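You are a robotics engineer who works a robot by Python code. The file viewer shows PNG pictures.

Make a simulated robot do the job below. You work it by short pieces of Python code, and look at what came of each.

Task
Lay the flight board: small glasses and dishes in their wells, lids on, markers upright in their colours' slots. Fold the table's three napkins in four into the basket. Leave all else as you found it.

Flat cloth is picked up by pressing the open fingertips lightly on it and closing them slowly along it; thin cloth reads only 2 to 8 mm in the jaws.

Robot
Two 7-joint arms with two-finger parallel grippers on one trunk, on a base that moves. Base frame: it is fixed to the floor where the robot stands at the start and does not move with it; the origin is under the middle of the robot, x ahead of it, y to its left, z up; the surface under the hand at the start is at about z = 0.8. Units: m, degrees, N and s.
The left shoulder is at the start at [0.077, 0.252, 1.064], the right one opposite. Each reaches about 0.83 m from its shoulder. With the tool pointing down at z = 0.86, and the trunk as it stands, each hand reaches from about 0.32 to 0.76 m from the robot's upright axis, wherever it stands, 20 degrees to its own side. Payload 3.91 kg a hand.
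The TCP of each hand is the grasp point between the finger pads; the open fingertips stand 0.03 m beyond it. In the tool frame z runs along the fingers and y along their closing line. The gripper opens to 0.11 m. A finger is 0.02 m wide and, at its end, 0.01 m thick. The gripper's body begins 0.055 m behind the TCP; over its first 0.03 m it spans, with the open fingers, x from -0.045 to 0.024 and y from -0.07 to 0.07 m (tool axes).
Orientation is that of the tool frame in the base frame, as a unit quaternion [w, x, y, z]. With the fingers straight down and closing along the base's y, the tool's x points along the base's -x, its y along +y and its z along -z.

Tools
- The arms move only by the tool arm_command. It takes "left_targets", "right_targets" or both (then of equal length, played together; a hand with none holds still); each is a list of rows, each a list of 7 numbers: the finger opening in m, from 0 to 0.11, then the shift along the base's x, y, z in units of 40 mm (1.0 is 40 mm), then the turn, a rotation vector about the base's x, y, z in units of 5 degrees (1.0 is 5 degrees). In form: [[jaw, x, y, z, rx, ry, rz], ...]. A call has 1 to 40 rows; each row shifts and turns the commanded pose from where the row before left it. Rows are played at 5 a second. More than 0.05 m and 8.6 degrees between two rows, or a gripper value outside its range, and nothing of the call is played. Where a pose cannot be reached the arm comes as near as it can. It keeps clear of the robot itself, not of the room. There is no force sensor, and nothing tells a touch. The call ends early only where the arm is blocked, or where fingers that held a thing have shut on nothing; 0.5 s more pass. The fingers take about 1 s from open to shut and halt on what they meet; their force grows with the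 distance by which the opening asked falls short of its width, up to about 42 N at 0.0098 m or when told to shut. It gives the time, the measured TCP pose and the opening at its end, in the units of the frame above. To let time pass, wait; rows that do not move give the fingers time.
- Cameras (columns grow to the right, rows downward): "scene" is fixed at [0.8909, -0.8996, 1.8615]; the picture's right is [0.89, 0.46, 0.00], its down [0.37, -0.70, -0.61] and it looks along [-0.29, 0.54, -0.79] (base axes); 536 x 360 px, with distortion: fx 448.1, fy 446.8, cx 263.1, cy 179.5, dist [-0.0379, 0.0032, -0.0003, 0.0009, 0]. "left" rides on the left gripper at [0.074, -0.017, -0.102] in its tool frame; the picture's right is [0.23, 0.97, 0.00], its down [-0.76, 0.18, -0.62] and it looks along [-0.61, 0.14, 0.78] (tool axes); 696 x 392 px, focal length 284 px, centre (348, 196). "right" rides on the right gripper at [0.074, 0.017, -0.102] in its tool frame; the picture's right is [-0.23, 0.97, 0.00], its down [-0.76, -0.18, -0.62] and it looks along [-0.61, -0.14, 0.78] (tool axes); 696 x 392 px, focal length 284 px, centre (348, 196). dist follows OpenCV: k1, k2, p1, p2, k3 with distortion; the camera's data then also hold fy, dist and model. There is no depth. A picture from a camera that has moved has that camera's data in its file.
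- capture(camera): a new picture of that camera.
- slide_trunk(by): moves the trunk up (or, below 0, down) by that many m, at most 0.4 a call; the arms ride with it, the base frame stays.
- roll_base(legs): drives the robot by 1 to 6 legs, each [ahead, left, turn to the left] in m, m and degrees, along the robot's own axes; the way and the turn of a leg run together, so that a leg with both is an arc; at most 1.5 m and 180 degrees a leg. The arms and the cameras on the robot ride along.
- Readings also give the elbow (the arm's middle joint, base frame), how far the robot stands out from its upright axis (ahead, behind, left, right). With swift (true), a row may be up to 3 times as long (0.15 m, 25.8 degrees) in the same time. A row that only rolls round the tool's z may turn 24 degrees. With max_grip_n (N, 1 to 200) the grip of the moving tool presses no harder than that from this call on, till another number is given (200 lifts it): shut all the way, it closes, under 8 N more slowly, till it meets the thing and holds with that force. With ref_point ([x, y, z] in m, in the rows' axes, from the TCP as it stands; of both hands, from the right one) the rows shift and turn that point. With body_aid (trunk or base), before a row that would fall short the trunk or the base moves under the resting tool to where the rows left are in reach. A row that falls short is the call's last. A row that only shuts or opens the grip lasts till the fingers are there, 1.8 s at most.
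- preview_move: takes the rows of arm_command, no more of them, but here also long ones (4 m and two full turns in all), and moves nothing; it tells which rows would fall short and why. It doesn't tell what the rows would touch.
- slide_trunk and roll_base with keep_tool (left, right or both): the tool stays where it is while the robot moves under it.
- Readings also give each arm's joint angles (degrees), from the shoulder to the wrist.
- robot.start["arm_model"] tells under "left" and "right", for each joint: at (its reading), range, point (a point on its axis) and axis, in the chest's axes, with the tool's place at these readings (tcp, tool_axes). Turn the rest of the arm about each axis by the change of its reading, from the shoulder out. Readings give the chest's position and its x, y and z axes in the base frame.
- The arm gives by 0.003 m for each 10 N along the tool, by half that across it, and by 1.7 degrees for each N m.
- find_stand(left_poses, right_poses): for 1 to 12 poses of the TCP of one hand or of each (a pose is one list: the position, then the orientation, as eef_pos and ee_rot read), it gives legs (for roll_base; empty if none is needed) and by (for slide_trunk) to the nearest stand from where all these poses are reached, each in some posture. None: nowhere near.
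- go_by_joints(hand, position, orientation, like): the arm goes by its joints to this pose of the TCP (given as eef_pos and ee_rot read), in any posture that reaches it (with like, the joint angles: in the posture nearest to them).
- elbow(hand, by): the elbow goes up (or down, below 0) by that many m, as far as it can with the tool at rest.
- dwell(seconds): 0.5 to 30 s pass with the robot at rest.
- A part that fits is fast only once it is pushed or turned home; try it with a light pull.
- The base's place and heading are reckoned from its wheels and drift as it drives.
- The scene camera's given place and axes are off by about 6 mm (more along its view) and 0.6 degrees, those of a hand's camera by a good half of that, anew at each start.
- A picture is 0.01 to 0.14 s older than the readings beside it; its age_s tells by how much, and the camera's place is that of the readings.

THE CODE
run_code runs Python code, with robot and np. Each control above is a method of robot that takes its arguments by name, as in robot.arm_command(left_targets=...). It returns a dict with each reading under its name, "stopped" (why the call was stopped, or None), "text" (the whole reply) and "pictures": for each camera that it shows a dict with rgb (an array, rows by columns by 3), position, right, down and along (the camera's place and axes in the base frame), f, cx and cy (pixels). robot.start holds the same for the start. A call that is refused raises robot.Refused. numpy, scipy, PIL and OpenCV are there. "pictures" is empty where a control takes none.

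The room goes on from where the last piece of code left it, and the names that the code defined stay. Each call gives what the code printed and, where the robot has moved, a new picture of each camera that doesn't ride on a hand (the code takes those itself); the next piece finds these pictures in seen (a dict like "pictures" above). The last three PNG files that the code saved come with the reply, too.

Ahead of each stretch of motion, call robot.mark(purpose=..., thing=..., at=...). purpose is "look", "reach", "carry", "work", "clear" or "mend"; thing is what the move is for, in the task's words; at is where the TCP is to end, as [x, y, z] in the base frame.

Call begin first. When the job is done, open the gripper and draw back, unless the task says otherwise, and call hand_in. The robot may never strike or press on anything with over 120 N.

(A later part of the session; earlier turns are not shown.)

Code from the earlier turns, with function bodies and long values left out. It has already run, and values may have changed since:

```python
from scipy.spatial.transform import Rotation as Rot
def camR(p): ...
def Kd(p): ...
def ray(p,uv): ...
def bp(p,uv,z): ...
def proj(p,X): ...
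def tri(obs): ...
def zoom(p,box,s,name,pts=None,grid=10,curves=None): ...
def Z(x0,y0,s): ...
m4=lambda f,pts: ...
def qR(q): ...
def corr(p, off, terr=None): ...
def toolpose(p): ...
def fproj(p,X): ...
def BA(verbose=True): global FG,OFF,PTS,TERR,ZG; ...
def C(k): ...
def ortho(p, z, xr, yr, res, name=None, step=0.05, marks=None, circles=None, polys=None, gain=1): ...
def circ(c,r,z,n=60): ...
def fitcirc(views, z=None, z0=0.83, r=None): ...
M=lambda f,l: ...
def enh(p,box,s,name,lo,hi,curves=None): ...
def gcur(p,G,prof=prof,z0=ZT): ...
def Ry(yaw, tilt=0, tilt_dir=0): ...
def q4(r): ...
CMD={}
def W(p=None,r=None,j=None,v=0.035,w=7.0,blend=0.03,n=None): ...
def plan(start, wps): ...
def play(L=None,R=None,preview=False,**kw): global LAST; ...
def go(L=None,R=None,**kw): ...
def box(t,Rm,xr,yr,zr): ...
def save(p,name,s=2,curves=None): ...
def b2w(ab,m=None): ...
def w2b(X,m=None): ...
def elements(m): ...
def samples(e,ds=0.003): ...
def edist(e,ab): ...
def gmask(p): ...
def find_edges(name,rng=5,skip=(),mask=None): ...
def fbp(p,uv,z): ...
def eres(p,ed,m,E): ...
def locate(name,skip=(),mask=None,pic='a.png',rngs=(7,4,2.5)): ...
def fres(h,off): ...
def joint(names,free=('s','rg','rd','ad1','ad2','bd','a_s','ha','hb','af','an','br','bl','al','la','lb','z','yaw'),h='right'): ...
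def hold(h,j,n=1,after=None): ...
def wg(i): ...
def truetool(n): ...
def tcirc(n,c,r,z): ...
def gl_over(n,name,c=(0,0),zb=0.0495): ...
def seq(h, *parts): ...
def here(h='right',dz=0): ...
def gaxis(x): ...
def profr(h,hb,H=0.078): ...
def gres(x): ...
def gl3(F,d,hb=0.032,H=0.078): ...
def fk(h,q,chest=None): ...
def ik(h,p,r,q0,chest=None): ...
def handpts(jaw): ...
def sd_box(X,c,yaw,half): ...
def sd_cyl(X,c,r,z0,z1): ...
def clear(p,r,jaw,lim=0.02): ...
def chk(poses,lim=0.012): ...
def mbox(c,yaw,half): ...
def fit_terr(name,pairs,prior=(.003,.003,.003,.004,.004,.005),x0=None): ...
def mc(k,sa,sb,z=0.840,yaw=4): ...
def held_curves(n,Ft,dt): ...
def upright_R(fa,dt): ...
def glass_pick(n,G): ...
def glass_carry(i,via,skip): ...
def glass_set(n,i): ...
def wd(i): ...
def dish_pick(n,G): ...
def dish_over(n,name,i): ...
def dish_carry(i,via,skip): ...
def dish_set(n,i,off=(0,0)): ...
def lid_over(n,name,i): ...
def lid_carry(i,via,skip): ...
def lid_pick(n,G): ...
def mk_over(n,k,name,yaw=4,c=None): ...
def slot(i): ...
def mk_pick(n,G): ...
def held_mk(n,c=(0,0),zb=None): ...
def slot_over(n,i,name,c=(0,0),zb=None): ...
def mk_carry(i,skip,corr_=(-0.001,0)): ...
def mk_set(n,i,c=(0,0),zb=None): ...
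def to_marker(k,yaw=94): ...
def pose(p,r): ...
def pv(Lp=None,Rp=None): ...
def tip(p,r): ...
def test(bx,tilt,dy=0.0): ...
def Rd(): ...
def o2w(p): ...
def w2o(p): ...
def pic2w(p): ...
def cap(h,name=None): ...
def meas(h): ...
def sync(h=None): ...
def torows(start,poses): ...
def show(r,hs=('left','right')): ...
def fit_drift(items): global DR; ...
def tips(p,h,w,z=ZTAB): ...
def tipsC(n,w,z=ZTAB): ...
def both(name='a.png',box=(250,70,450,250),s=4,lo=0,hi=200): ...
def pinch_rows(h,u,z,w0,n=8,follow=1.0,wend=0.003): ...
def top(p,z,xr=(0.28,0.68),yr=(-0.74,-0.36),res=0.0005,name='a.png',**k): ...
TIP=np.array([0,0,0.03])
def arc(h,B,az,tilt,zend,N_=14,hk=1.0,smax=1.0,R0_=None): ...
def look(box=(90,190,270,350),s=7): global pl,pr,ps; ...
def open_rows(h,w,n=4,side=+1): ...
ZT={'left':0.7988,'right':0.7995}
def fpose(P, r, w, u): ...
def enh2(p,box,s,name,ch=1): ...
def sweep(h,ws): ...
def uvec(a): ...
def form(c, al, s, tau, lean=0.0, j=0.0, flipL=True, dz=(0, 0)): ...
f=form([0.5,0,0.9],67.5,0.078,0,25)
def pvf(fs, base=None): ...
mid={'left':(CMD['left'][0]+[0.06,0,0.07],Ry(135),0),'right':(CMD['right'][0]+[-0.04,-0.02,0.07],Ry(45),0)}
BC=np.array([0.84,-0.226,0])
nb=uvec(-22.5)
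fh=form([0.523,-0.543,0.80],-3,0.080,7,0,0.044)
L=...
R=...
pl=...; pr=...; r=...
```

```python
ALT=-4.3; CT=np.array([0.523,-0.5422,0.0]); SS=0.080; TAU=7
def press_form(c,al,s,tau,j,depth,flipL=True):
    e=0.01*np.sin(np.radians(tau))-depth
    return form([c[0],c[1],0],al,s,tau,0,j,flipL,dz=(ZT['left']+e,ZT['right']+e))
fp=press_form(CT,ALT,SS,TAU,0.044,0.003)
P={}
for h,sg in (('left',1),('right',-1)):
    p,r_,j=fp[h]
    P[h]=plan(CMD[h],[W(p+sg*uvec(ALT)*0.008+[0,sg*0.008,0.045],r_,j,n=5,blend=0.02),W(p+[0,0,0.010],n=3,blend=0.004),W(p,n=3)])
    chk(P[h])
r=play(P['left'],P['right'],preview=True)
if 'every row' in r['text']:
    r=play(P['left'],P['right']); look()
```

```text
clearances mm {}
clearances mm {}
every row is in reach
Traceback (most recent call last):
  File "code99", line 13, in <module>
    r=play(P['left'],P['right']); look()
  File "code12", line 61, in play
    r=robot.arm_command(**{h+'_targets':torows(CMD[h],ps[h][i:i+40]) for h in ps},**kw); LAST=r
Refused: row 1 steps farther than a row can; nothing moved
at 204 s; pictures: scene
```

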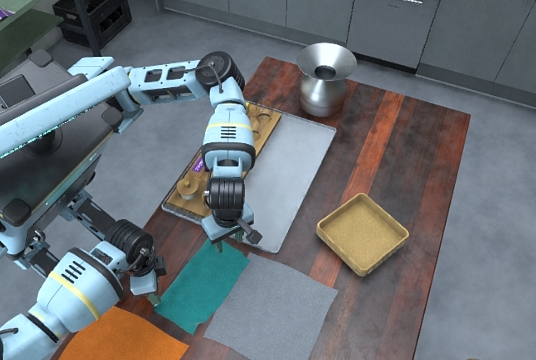

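```python
for h,sg in (('left',1),('right',-1)):
    p,r_,j=fp[h]
    P[h]=plan(CMD[h],[W(p+sg*uvec(ALT)*0.008+[0,sg*0.008,0.045],r_,j,n=6,blend=0.02),W(p+[0,0,0.010],n=3,blend=0.004),W(p,n=3)])
r=play(P['left'],P['right'],preview=True)
if 'every row' in r['text']:
    r=play(P['left'],P['right']); look()
```

```text
every row is in reach
left pos [ 0.5658 -0.5463  0.8287] err mm [-0.7 -0.9  1.9] rot err [-0.  -0.3  0.1] grip 0.042 q [132.7, 4.4, -114.6, 74.5, -66.6, 73.8, 58.6] elbow [0.4401, -0.3082, 1.112]
right pos [ 0.4787 -0.5392  0.8296] err mm [-0.7 -0.2  2.1] rot err [-0.1 -0.3 -0.1] grip 0.044 q [125.3, 12.3, -101.1, 105.1, 83.0, -80.2, 98.4] elbow [0.4449, -0.8519, 1.0752]
t 206.7 stopped None trunk [-0.325, 0.189]
at 207 s; pictures: scene, a.png, b.png, c.png
```

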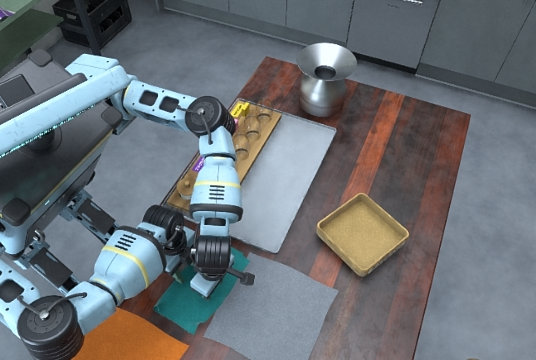

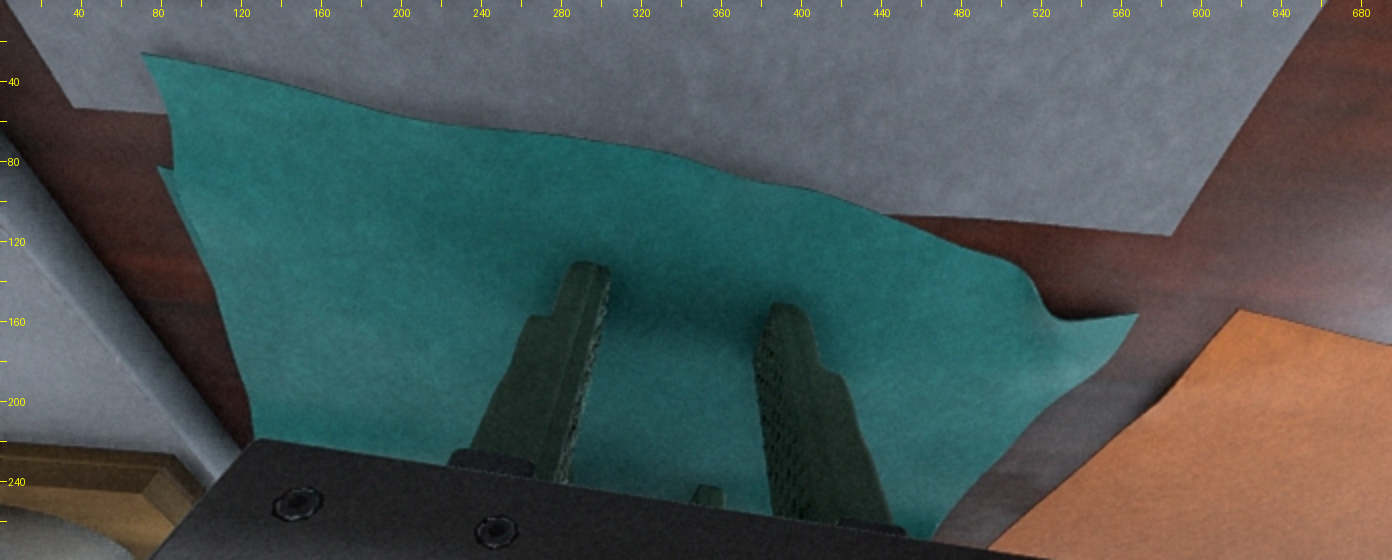

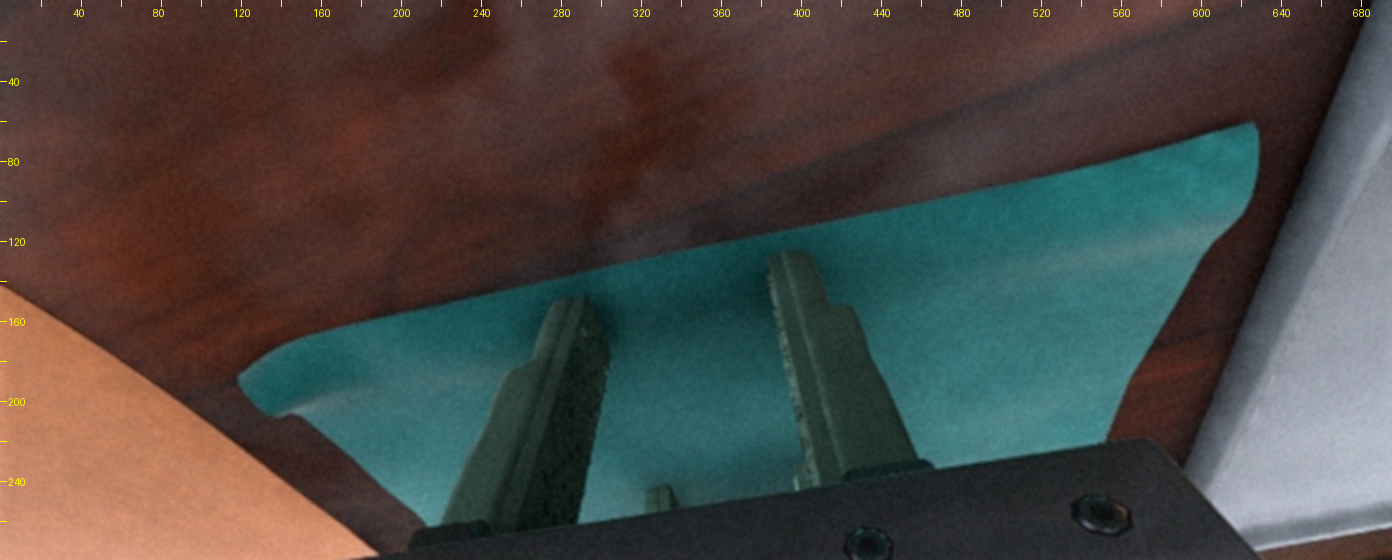

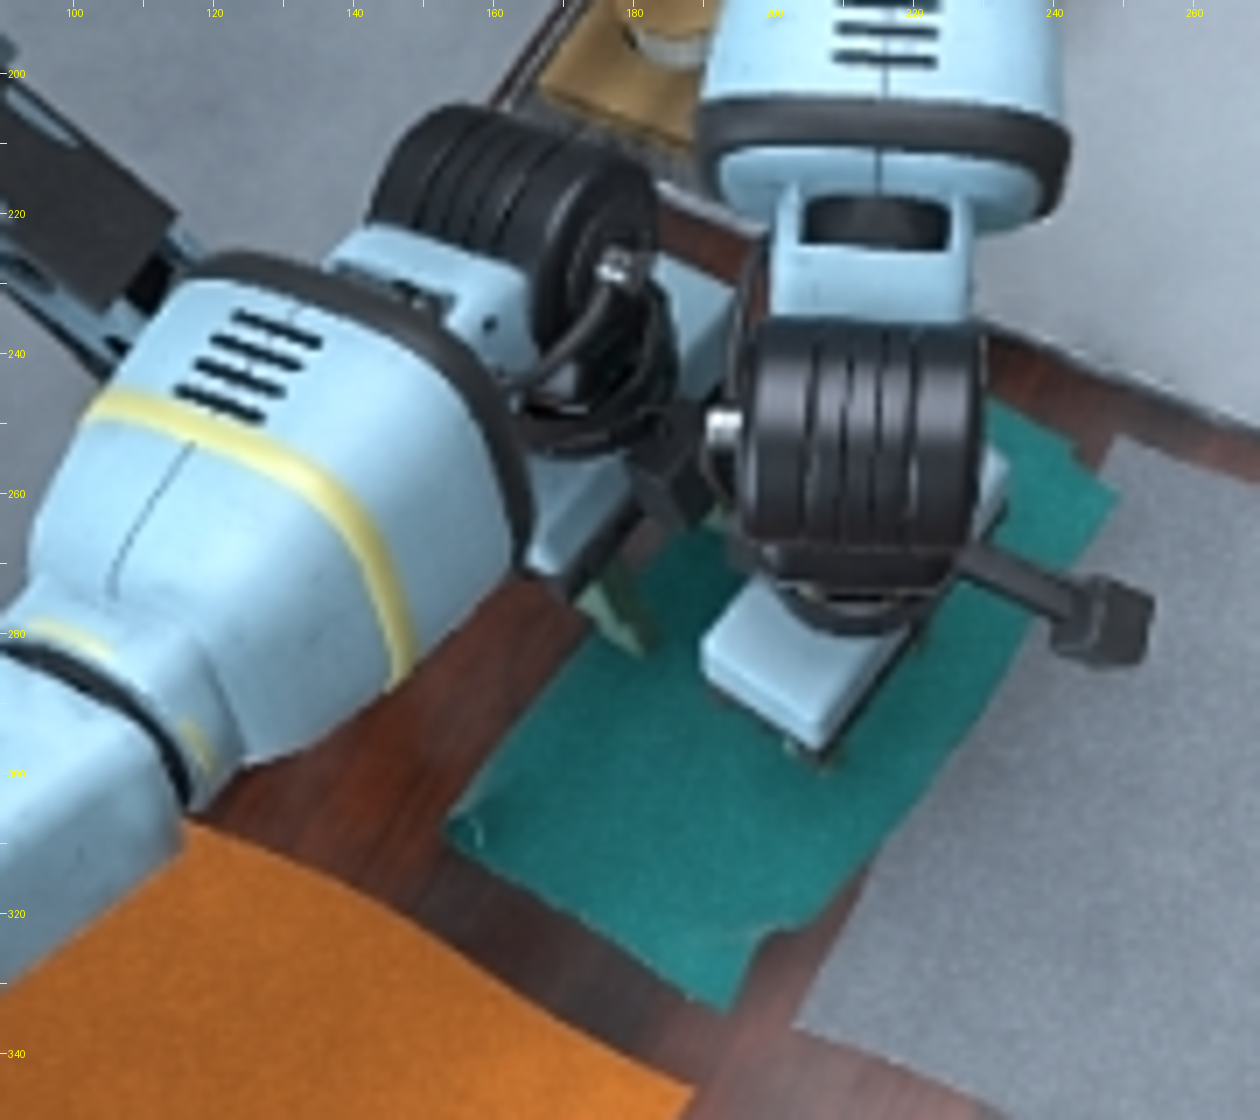

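```python
n_=uvec(ALT+90)
for h,p_,pts in (('left',pl,[(70,26),(78,83),(125,215),(568,156),(510,210),(466,268)]),('right',pr,[(627,70),(590,145),(553,218),(119,190),(210,260)])):
    t=meas(h)[0]
    print(h,[round(float((bp(p_,u,0.800)-t)@n_*1000)) for u in pts])
def close_rows(h,dz=-0.001,n=9):
    p0,r0,w0=CMD[h]; p1=p0+[0,0,dz]
    return [(p1,r0,w0)]+[(p1,r0,w0*(1-k/n)) for k in range(1,n+1)]+[(p1,r0,0.0)]
robot.mark(purpose='work',thing='teal napkin, second fold',at=[float(x) for x in CMD['left'][0]])
r=play(close_rows('left'),close_rows('right')); look()
```

```text
left [114, 121, 130, -114, -111, -120]
right [123, 122, 120, -126, -118]
left pos [ 0.5659 -0.5465  0.8287] err mm [-0.6 -1.1  2.9] rot err [-0.1  0.   0.2] grip 0.0016 q [132.5, 4.3, -114.5, 74.1, -66.4, 74.2, 58.3] elbow [0.4401, -0.3082, 1.1099]
right pos [ 0.4787 -0.5387  0.8296] err mm [-0.7  0.3  3.1] rot err [ 0.1 -0.4 -0.1] grip 0.0016 q [125.1, 12.3, -100.9, 105.2, 82.6, -80.3, 98.5] elbow [0.445, -0.8521, 1.074]
t 220.2 stopped None trunk [-0.325, 0.189]
at 220 s; pictures: scene, a.png, b.png, c.png
```

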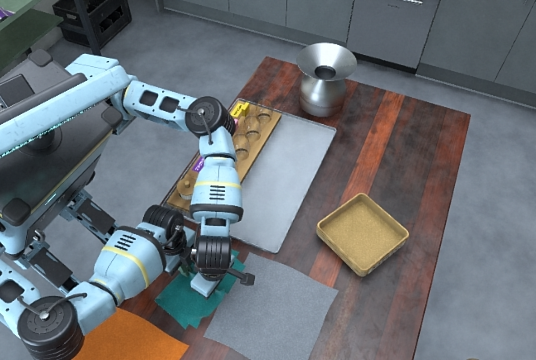

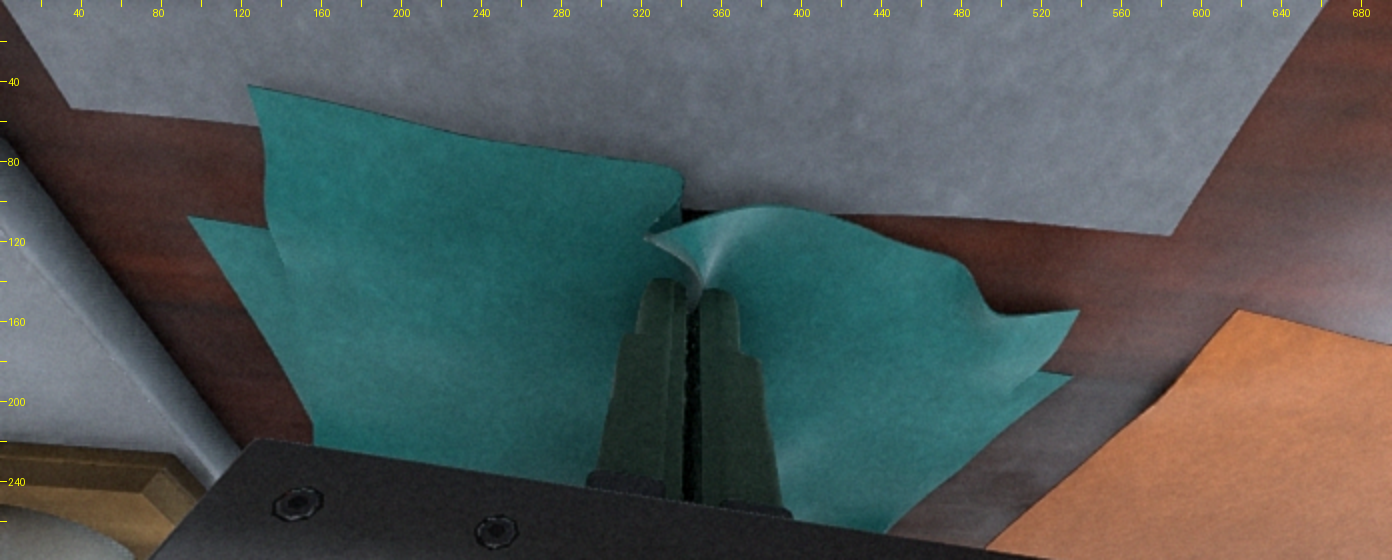

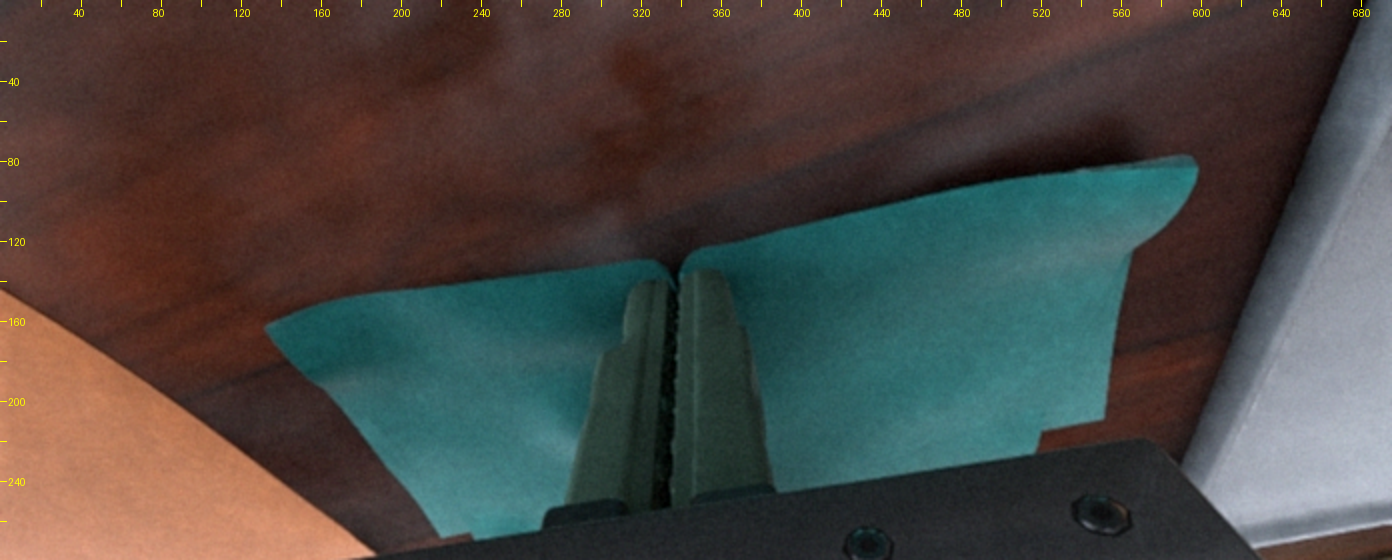

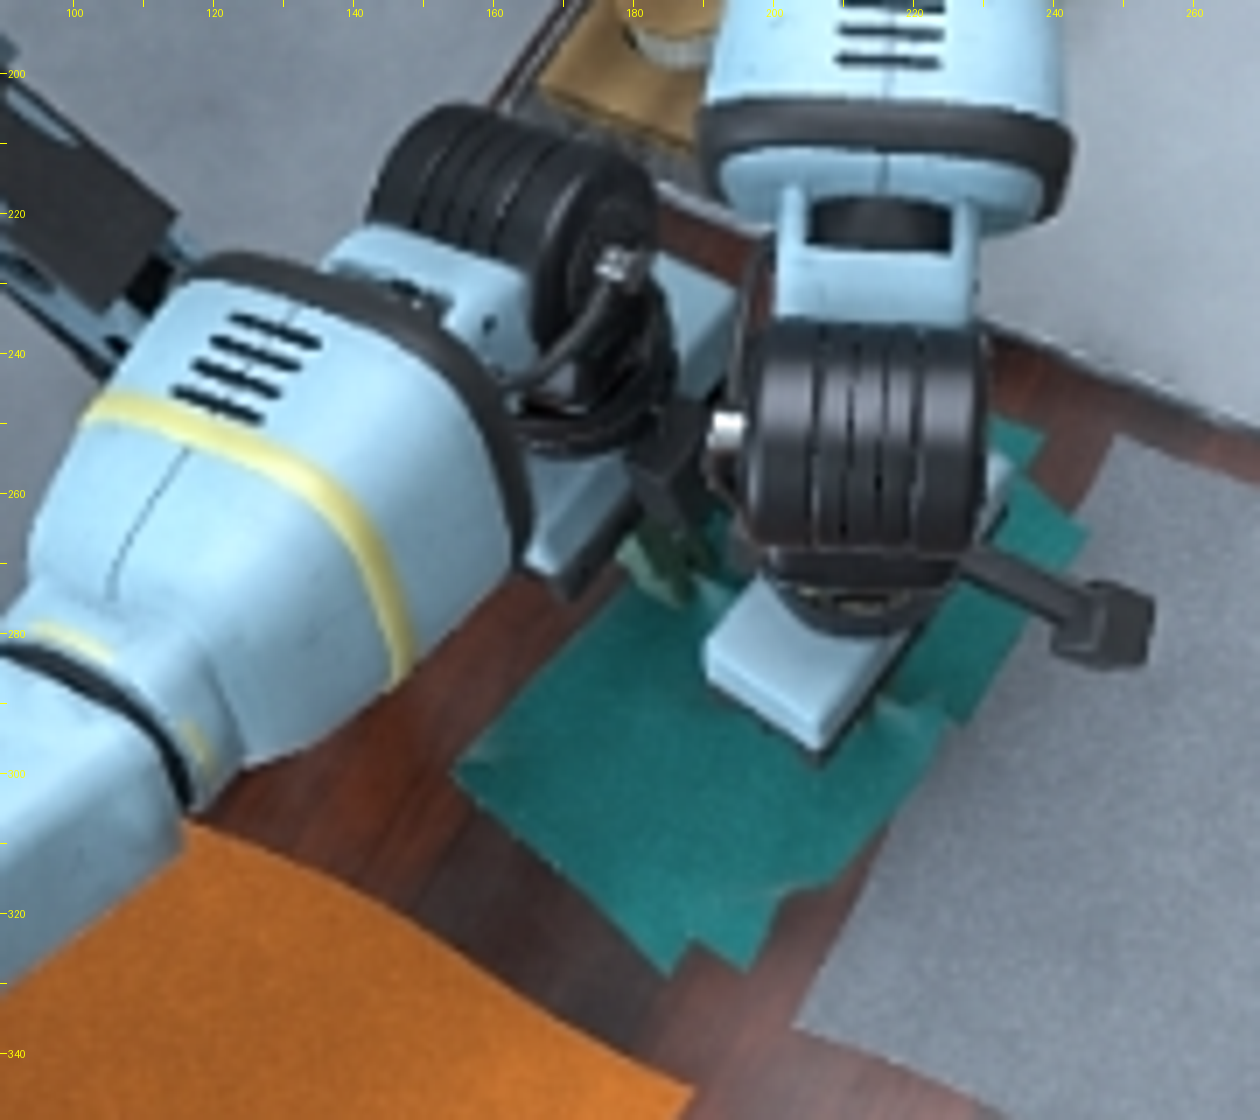

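```python
for nm,u in (('top L',(123,42)),('low L',(93,108)),('top R',(539,154)),('low R',(535,187)),('pleat',(323,117))):
    print(nm,bp(pl,u,0.800))
for nm,u in (('fold L',(597,80)),('low L',(551,208)),('fold R',(132,163))):
    print(nm,bp(pr,u,0.800))
enh2(pl,(260,60,440,240),6,'a.png'); enh2(pr,(250,90,430,270),6,'b.png')
```

```text
top L [ 0.6057 -0.4535  0.8   ]
low L [ 0.5724 -0.4273  0.8   ]
top R [ 0.5831 -0.6475  0.8   ]
low R [ 0.5614 -0.6597  0.8   ]
pleat [ 0.5858 -0.5353  0.8   ]
fold L [ 0.4803 -0.4253  0.8   ]
low L [ 0.5645 -0.4281  0.8   ]
fold R [ 0.4543 -0.6413  0.8   ]
at 220 s; pictures: a.png, b.png
```

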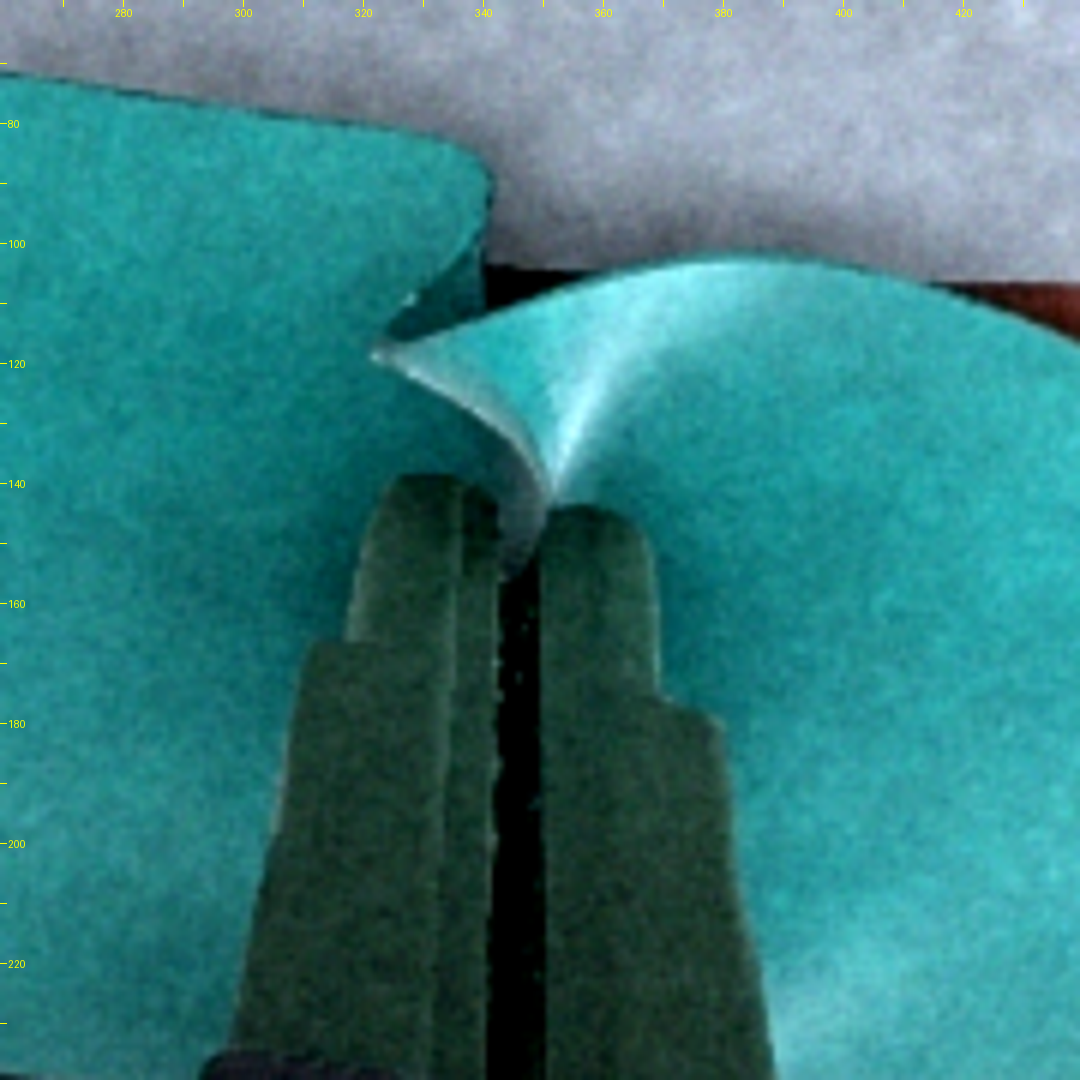

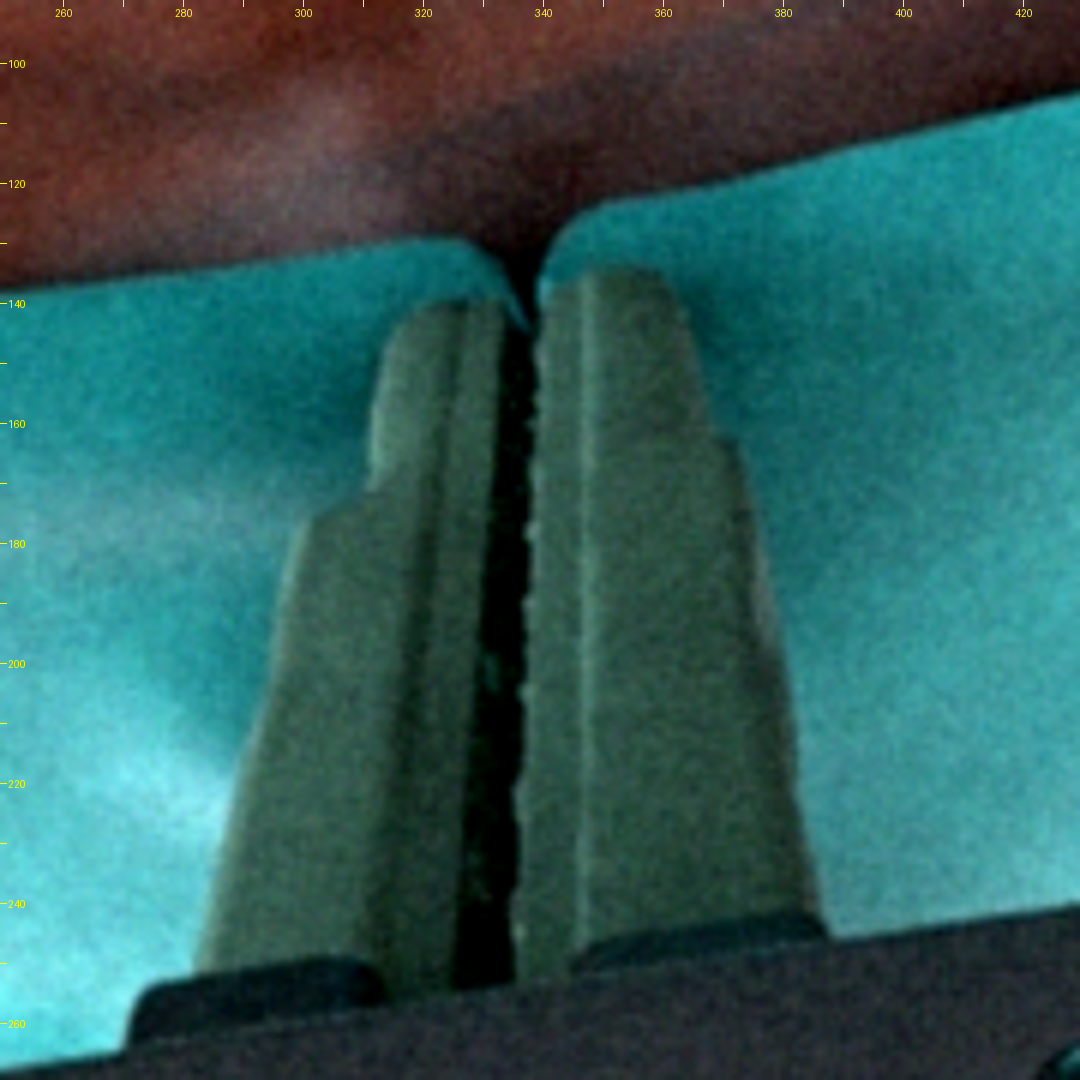

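```python
def fpath(keys,**kw):
    # keys: list of (formation, n rows, blend)
    return {h:plan(CMD[h],[W(f[h][0],f[h][1],f[h][2],n=n,blend=b) for f,n,b in keys]) for h in ('left','right')}
def fgo(keys,prev=True,**kw):
    P=fpath(keys)
    for h in P: chk(P[h])
    if prev:
        r=play(P['left'],P['right'],preview=True)
        if 'every row' not in r['text']: return None
    return play(P['left'],P['right'],**kw)
cz=lambda z:[CT[0],CT[1],z]
r=fgo([(form(cz(0.82),ALT,SS,TAU),2,0.005),(form(cz(0.93),ALT,SS,TAU),7,0)])
pl=cap('left');pr=cap('right');ps=cap('scene')
zoom(pl,(100,0,600,280),2.5,'a.png');zoom(pr,(100,0,600,280),2.5,'b.png');zoom(ps,(120,190,280,350),7,'c.png')
```

```text
clearances mm {}
clearances mm {}
every row is in reach
left pos [ 0.5663 -0.5458  0.9609] err mm [-0.2 -0.4  1.1] rot err [0.  0.1 0.3] grip 0.0016 q [144.0, 5.3, -108.6, 72.5, -58.1, 85.8, 56.8] elbow [0.4229, -0.3029, 1.179]
right pos [ 0.4787 -0.5396  0.9592] err mm [-0.7 -0.6 -0.6] rot err [-0.1 -0.3 -0.2] grip 0.0016 q [136.8, 13.3, -91.1, 103.9, 97.1, -89.5, 95.0] elbow [0.433, -0.8571, 1.146]
t 222.5 stopped None trunk [-0.325, 0.189]
Traceback (most recent call last):
  File "code103", line 14, in <module>
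    zoom(pl,(100,0,600,280),2.5,'a.png');zoom(pr,(100,0,600,280),2.5,'b.png');zoom(ps,(120,190,280,350),7,'c.png')
    ~~~~^^^^^^^^^^^^^^^^^^^^^^^^^^^^^^^^
  File "code2", line 33, in zoom
    im=Image.fromarray(p['rgb']).crop(box).resize(((x1-x0)*s,(y1-y0)*s),Image.BICUBIC)
TypeError: 'float' object cannot be interpreted as an integer
at 223 s; pictures: scene
```

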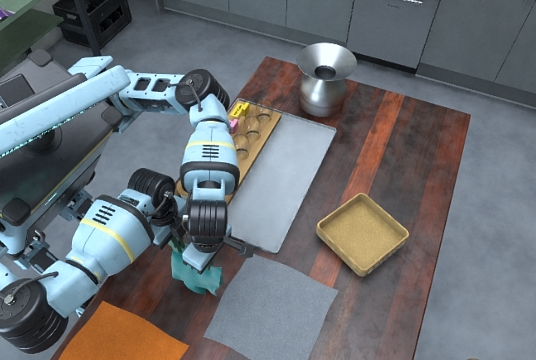

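```python
zoom(pl,(150,40,550,280),3,'a.png');zoom(pr,(150,40,550,280),3,'b.png');zoom(ps,(150,220,250,320),10,'c.png')
```

```text
at 223 s; pictures: a.png, b.png, c.png
```

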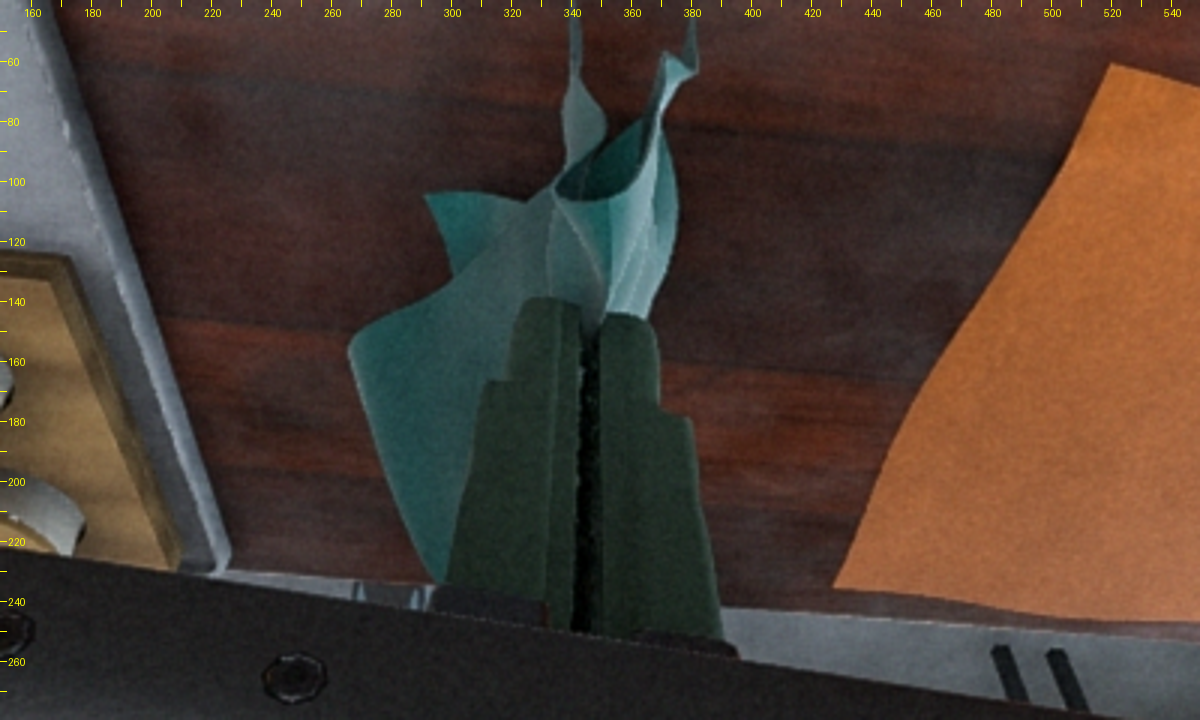

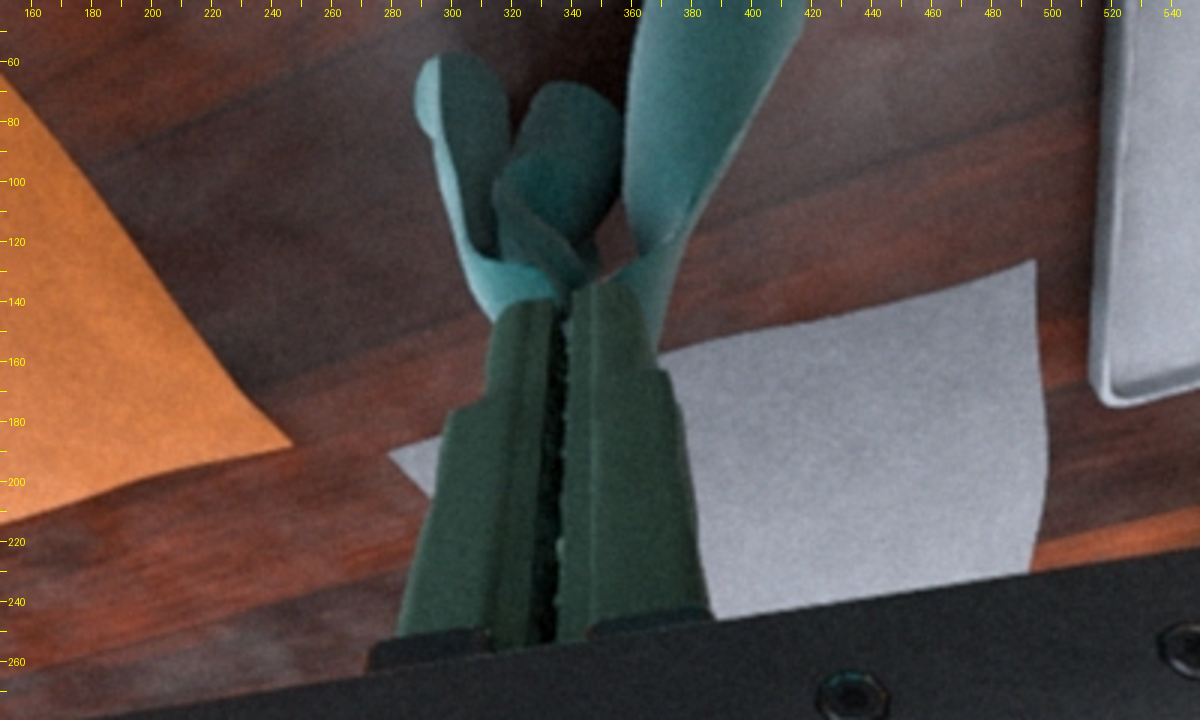

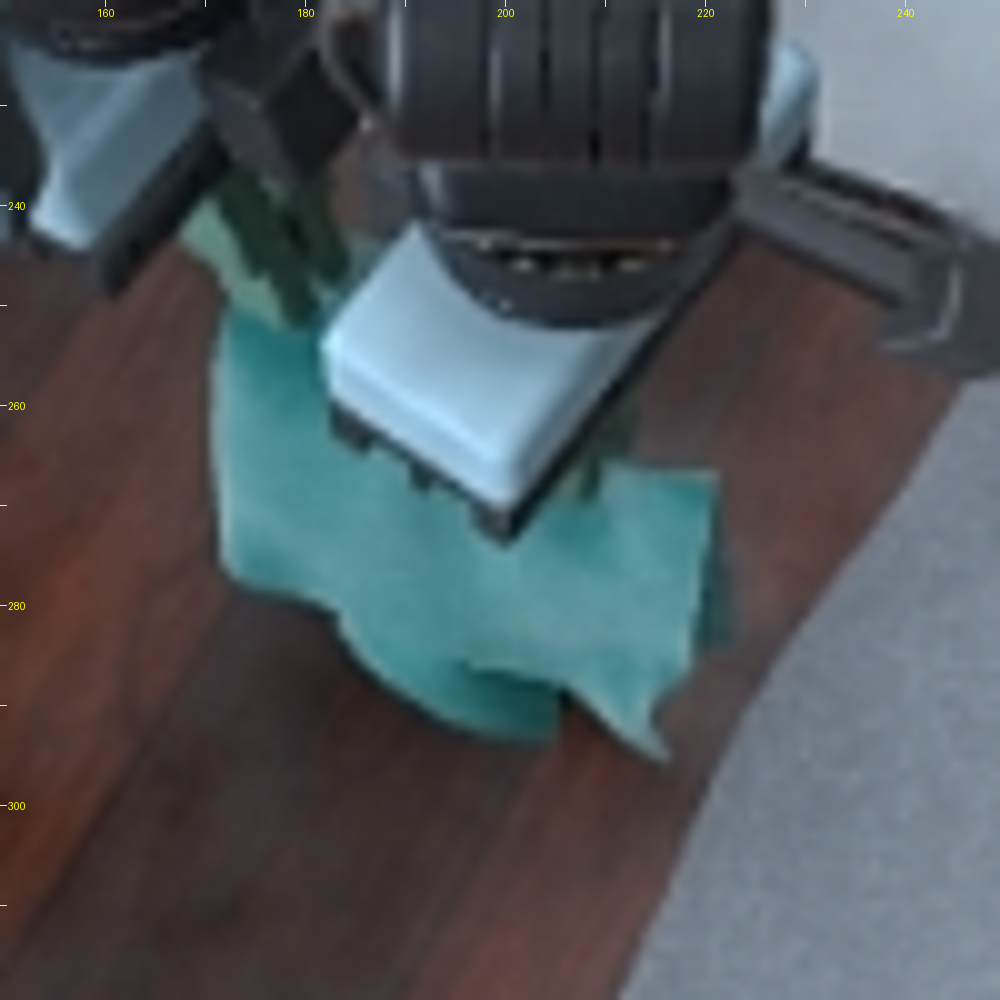

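```python
pR,rR,_=CMD['right']; pL,rL,_=CMD['left']
tL=tip([0.45,-0.62,1.075],Ry(232,0,0)); tR=tip([0.44,-0.83,0.93],Ry(75,12,80))
R=plan(CMD['right'],[W(pR+[-0.002,0,0.002],rR,0.03,n=2,blend=0),W(pR+[-0.035,-0.03,0.02],Ry(5,7,-4),0.04,n=3,blend=0.02),W([0.42,-0.72,0.98],Ry(40,7,40),0.044,n=5,blend=0.04),W(tR[0],tR[1],0.044,n=6)])
L=plan(CMD['left'],[W(pL,rL,0.0,n=3,blend=0),W(pL+[0,0,0.09],Ry(185,4,176),0.0,n=4,blend=0.04),W(tL[0],tL[1],0.0,n=9)])
chk(L);chk(R)
r=play(L,R,preview=True)
print(pv([(tL[0],tL[1]),tip([0.455,-0.58,0.97],Ry(248)),tip([0.475,-0.44,0.80],Ry(260))],[tR,tR,tip([0.44,-0.63,0.80],Ry(80))]))
```

```text
clearances mm {}
clearances mm {}
every row is in reach
every row is in reach
at 223 s; pictures: scene
```

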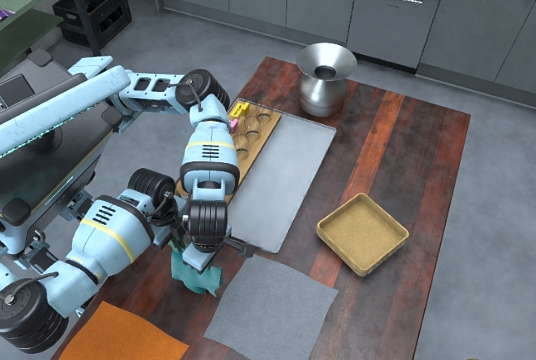

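```python
robot.mark(purpose='mend',thing='teal napkin',at=[float(x) for x in tL[0]])
r=play(L,R)
pl=cap('left');pr=cap('right');ps=cap('scene')
zoom(pl,(150,0,550,280),3,'a.png');save(pr,'b.png');zoom(ps,(80,200,240,350),7,'c.png')
```

```text
left pos [ 0.4493 -0.6198  1.1051] err mm [-0.7  0.2  0.1] rot err [ 0.   0.3 -0.1] grip 0.0016 q [157.8, 0.3, -91.7, 80.7, -54.4, 94.2, 133.0] elbow [0.381, -0.335, 1.255]
right pos [ 0.4376 -0.8363  0.9582] err mm [-1.3 -0.1 -1.1] rot err [-0.   0.1  0.1] grip 0.0428 q [126.4, 72.3, -78.6, 126.7, 105.2, -90.6, -18.7] elbow [0.2439, -1.1189, 1.078]
t 227.0 stopped None trunk [-0.325, 0.189]
at 227 s; pictures: scene, a.png, b.png, c.png
```

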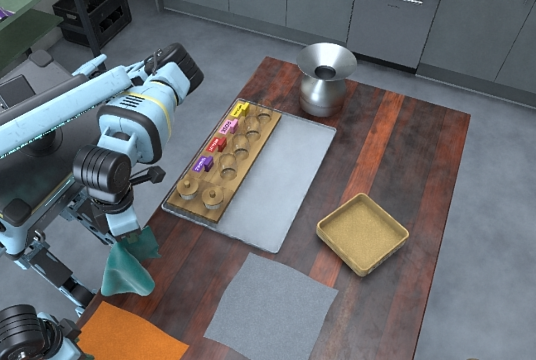

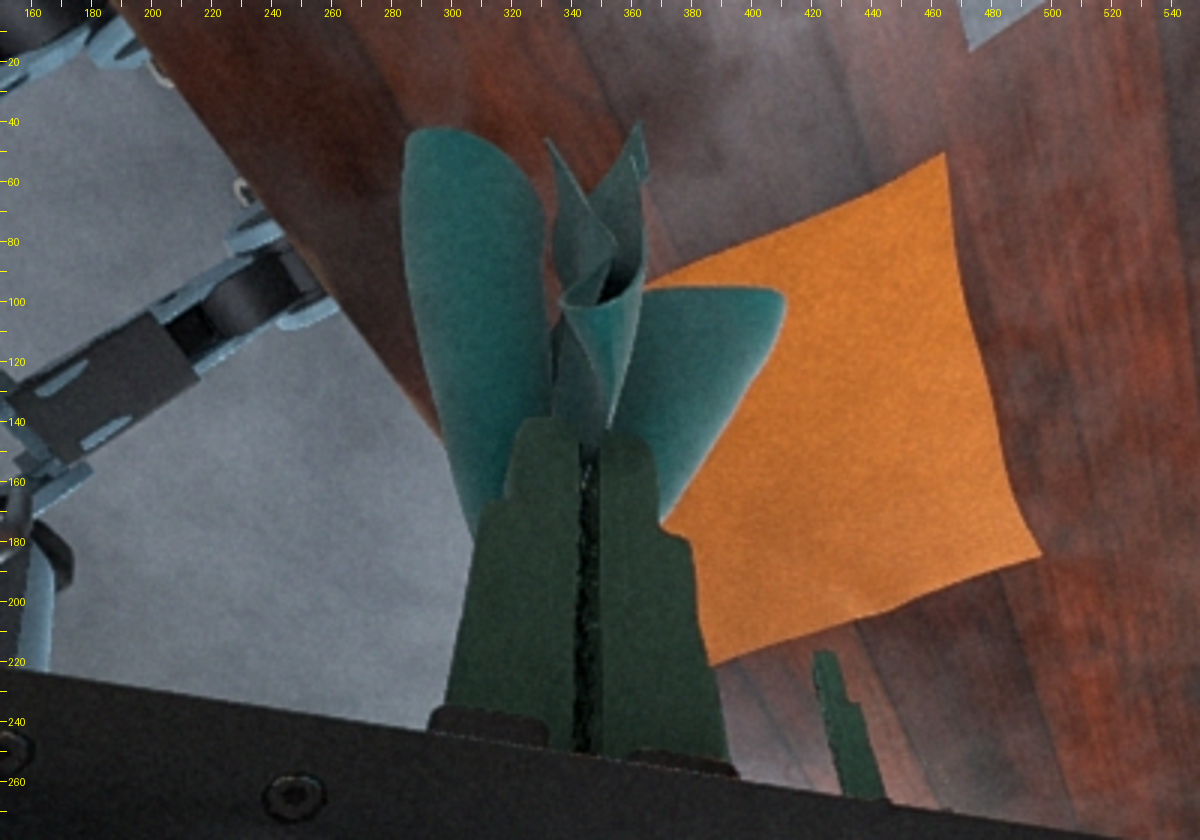

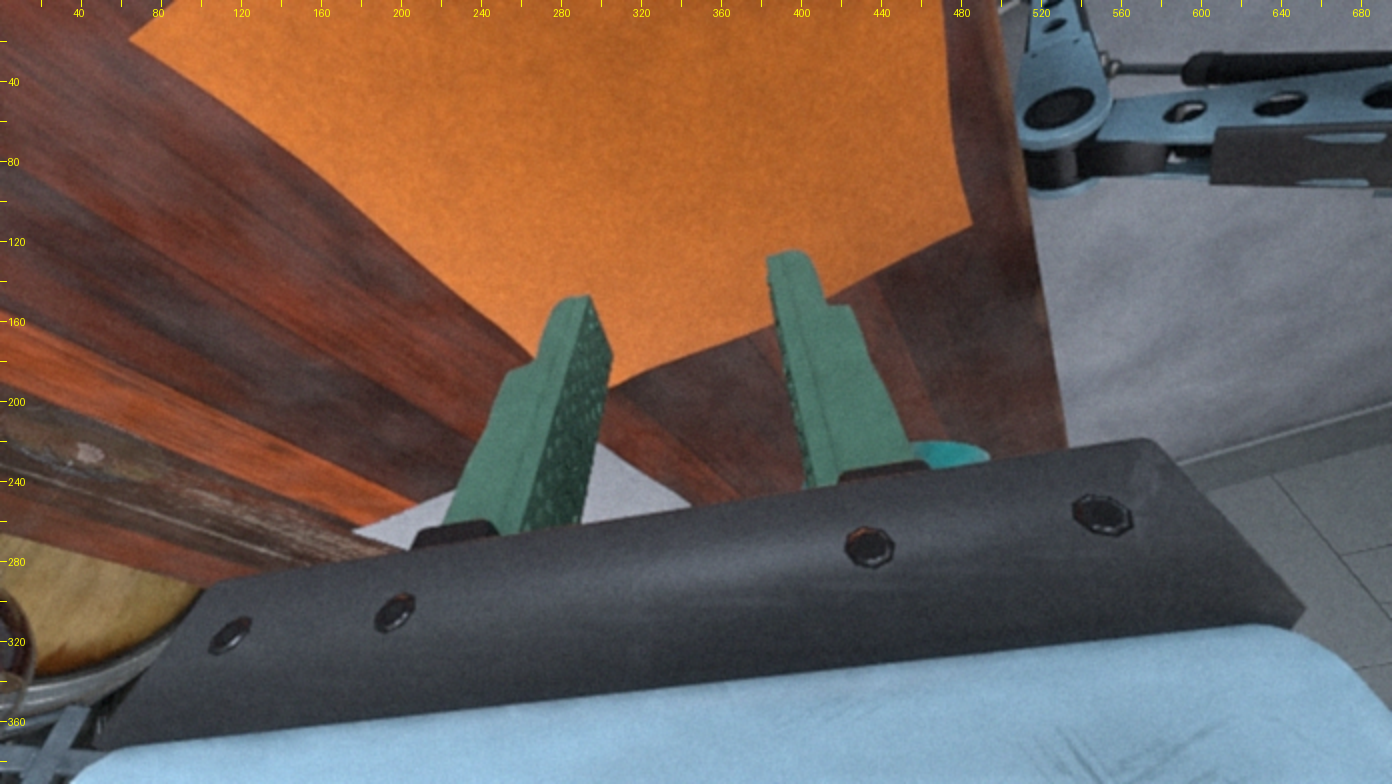

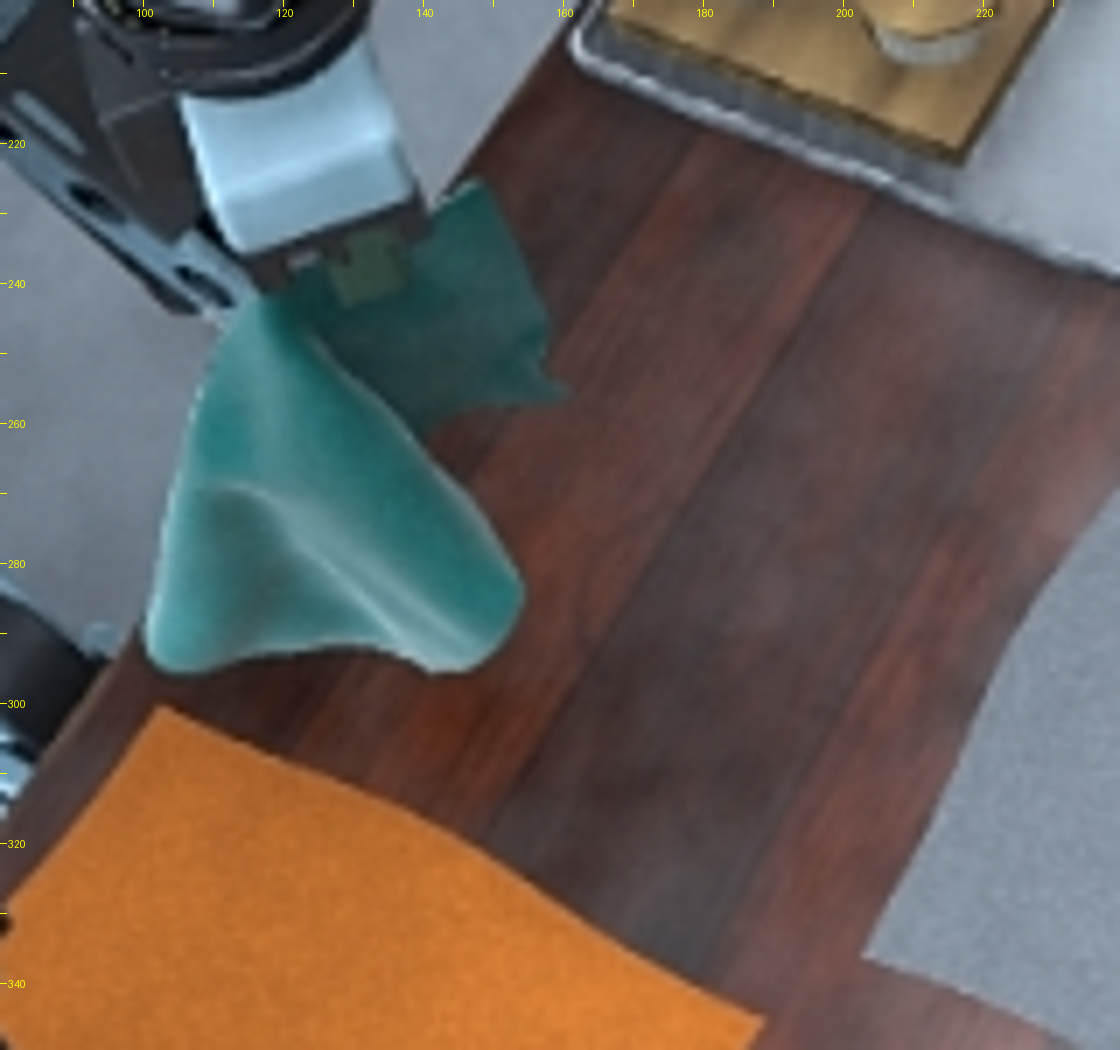

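```python
for a,b in (((410,99),(153,286)),((410,99),(145,295)),((287,44),(101,291)),((287,44),(104,295)),((362,40),(160,256)),((337,101),(147,225))):
    print(a,b,tri([(pl,a),(ps,b)]))
print(tri([(pr,(492,228)),(ps,(103,295))]),tri([(pr,(470,221)),(ps,(104,295))]))
enh2(pl,(260,20,440,200),6,'a.png'); zoom(ps,(90,215,170,305),12,'c.png')
```

```text
(410, 99) (153, 286) (array([ 0.4979, -0.6552,  0.9569]), [array([ 0.3, -0.5]), array([-0.2,  0. ])])
(410, 99) (145, 295) (array([ 0.4924, -0.6701,  0.9342]), [array([-4.4,  7.3]), array([ 3.7, -0.1])])
(287, 44) (101, 291) (array([ 0.3163, -0.6317,  0.7041]), [array([-8.5, 33.9]), array([20.8, -2.9])])
(287, 44) (104, 295) (array([ 0.3086, -0.632 ,  0.6657]), [array([-7.9, 29.6]), array([18.9, -2.5])])
(362, 40) (160, 256) (array([ 0.4772, -0.5929,  0.9716]), [array([-0.7,  1.6]), array([ 0.5, -0. ])])
(337, 101) (147, 225) (array([ 0.4643, -0.5884,  1.0861]), [array([ 1.3, -1.9]), array([-0.5, -0.1])])
(array([ 0.3873, -0.7127,  0.9231]), [array([-15. ,  -3.2]), array([-3.2, -3.3])]) (array([ 0.3934, -0.7119,  0.9158]), [array([-4.3, -1.1]), array([-0.9, -1.1])])
at 227 s; pictures: a.png, c.png
```

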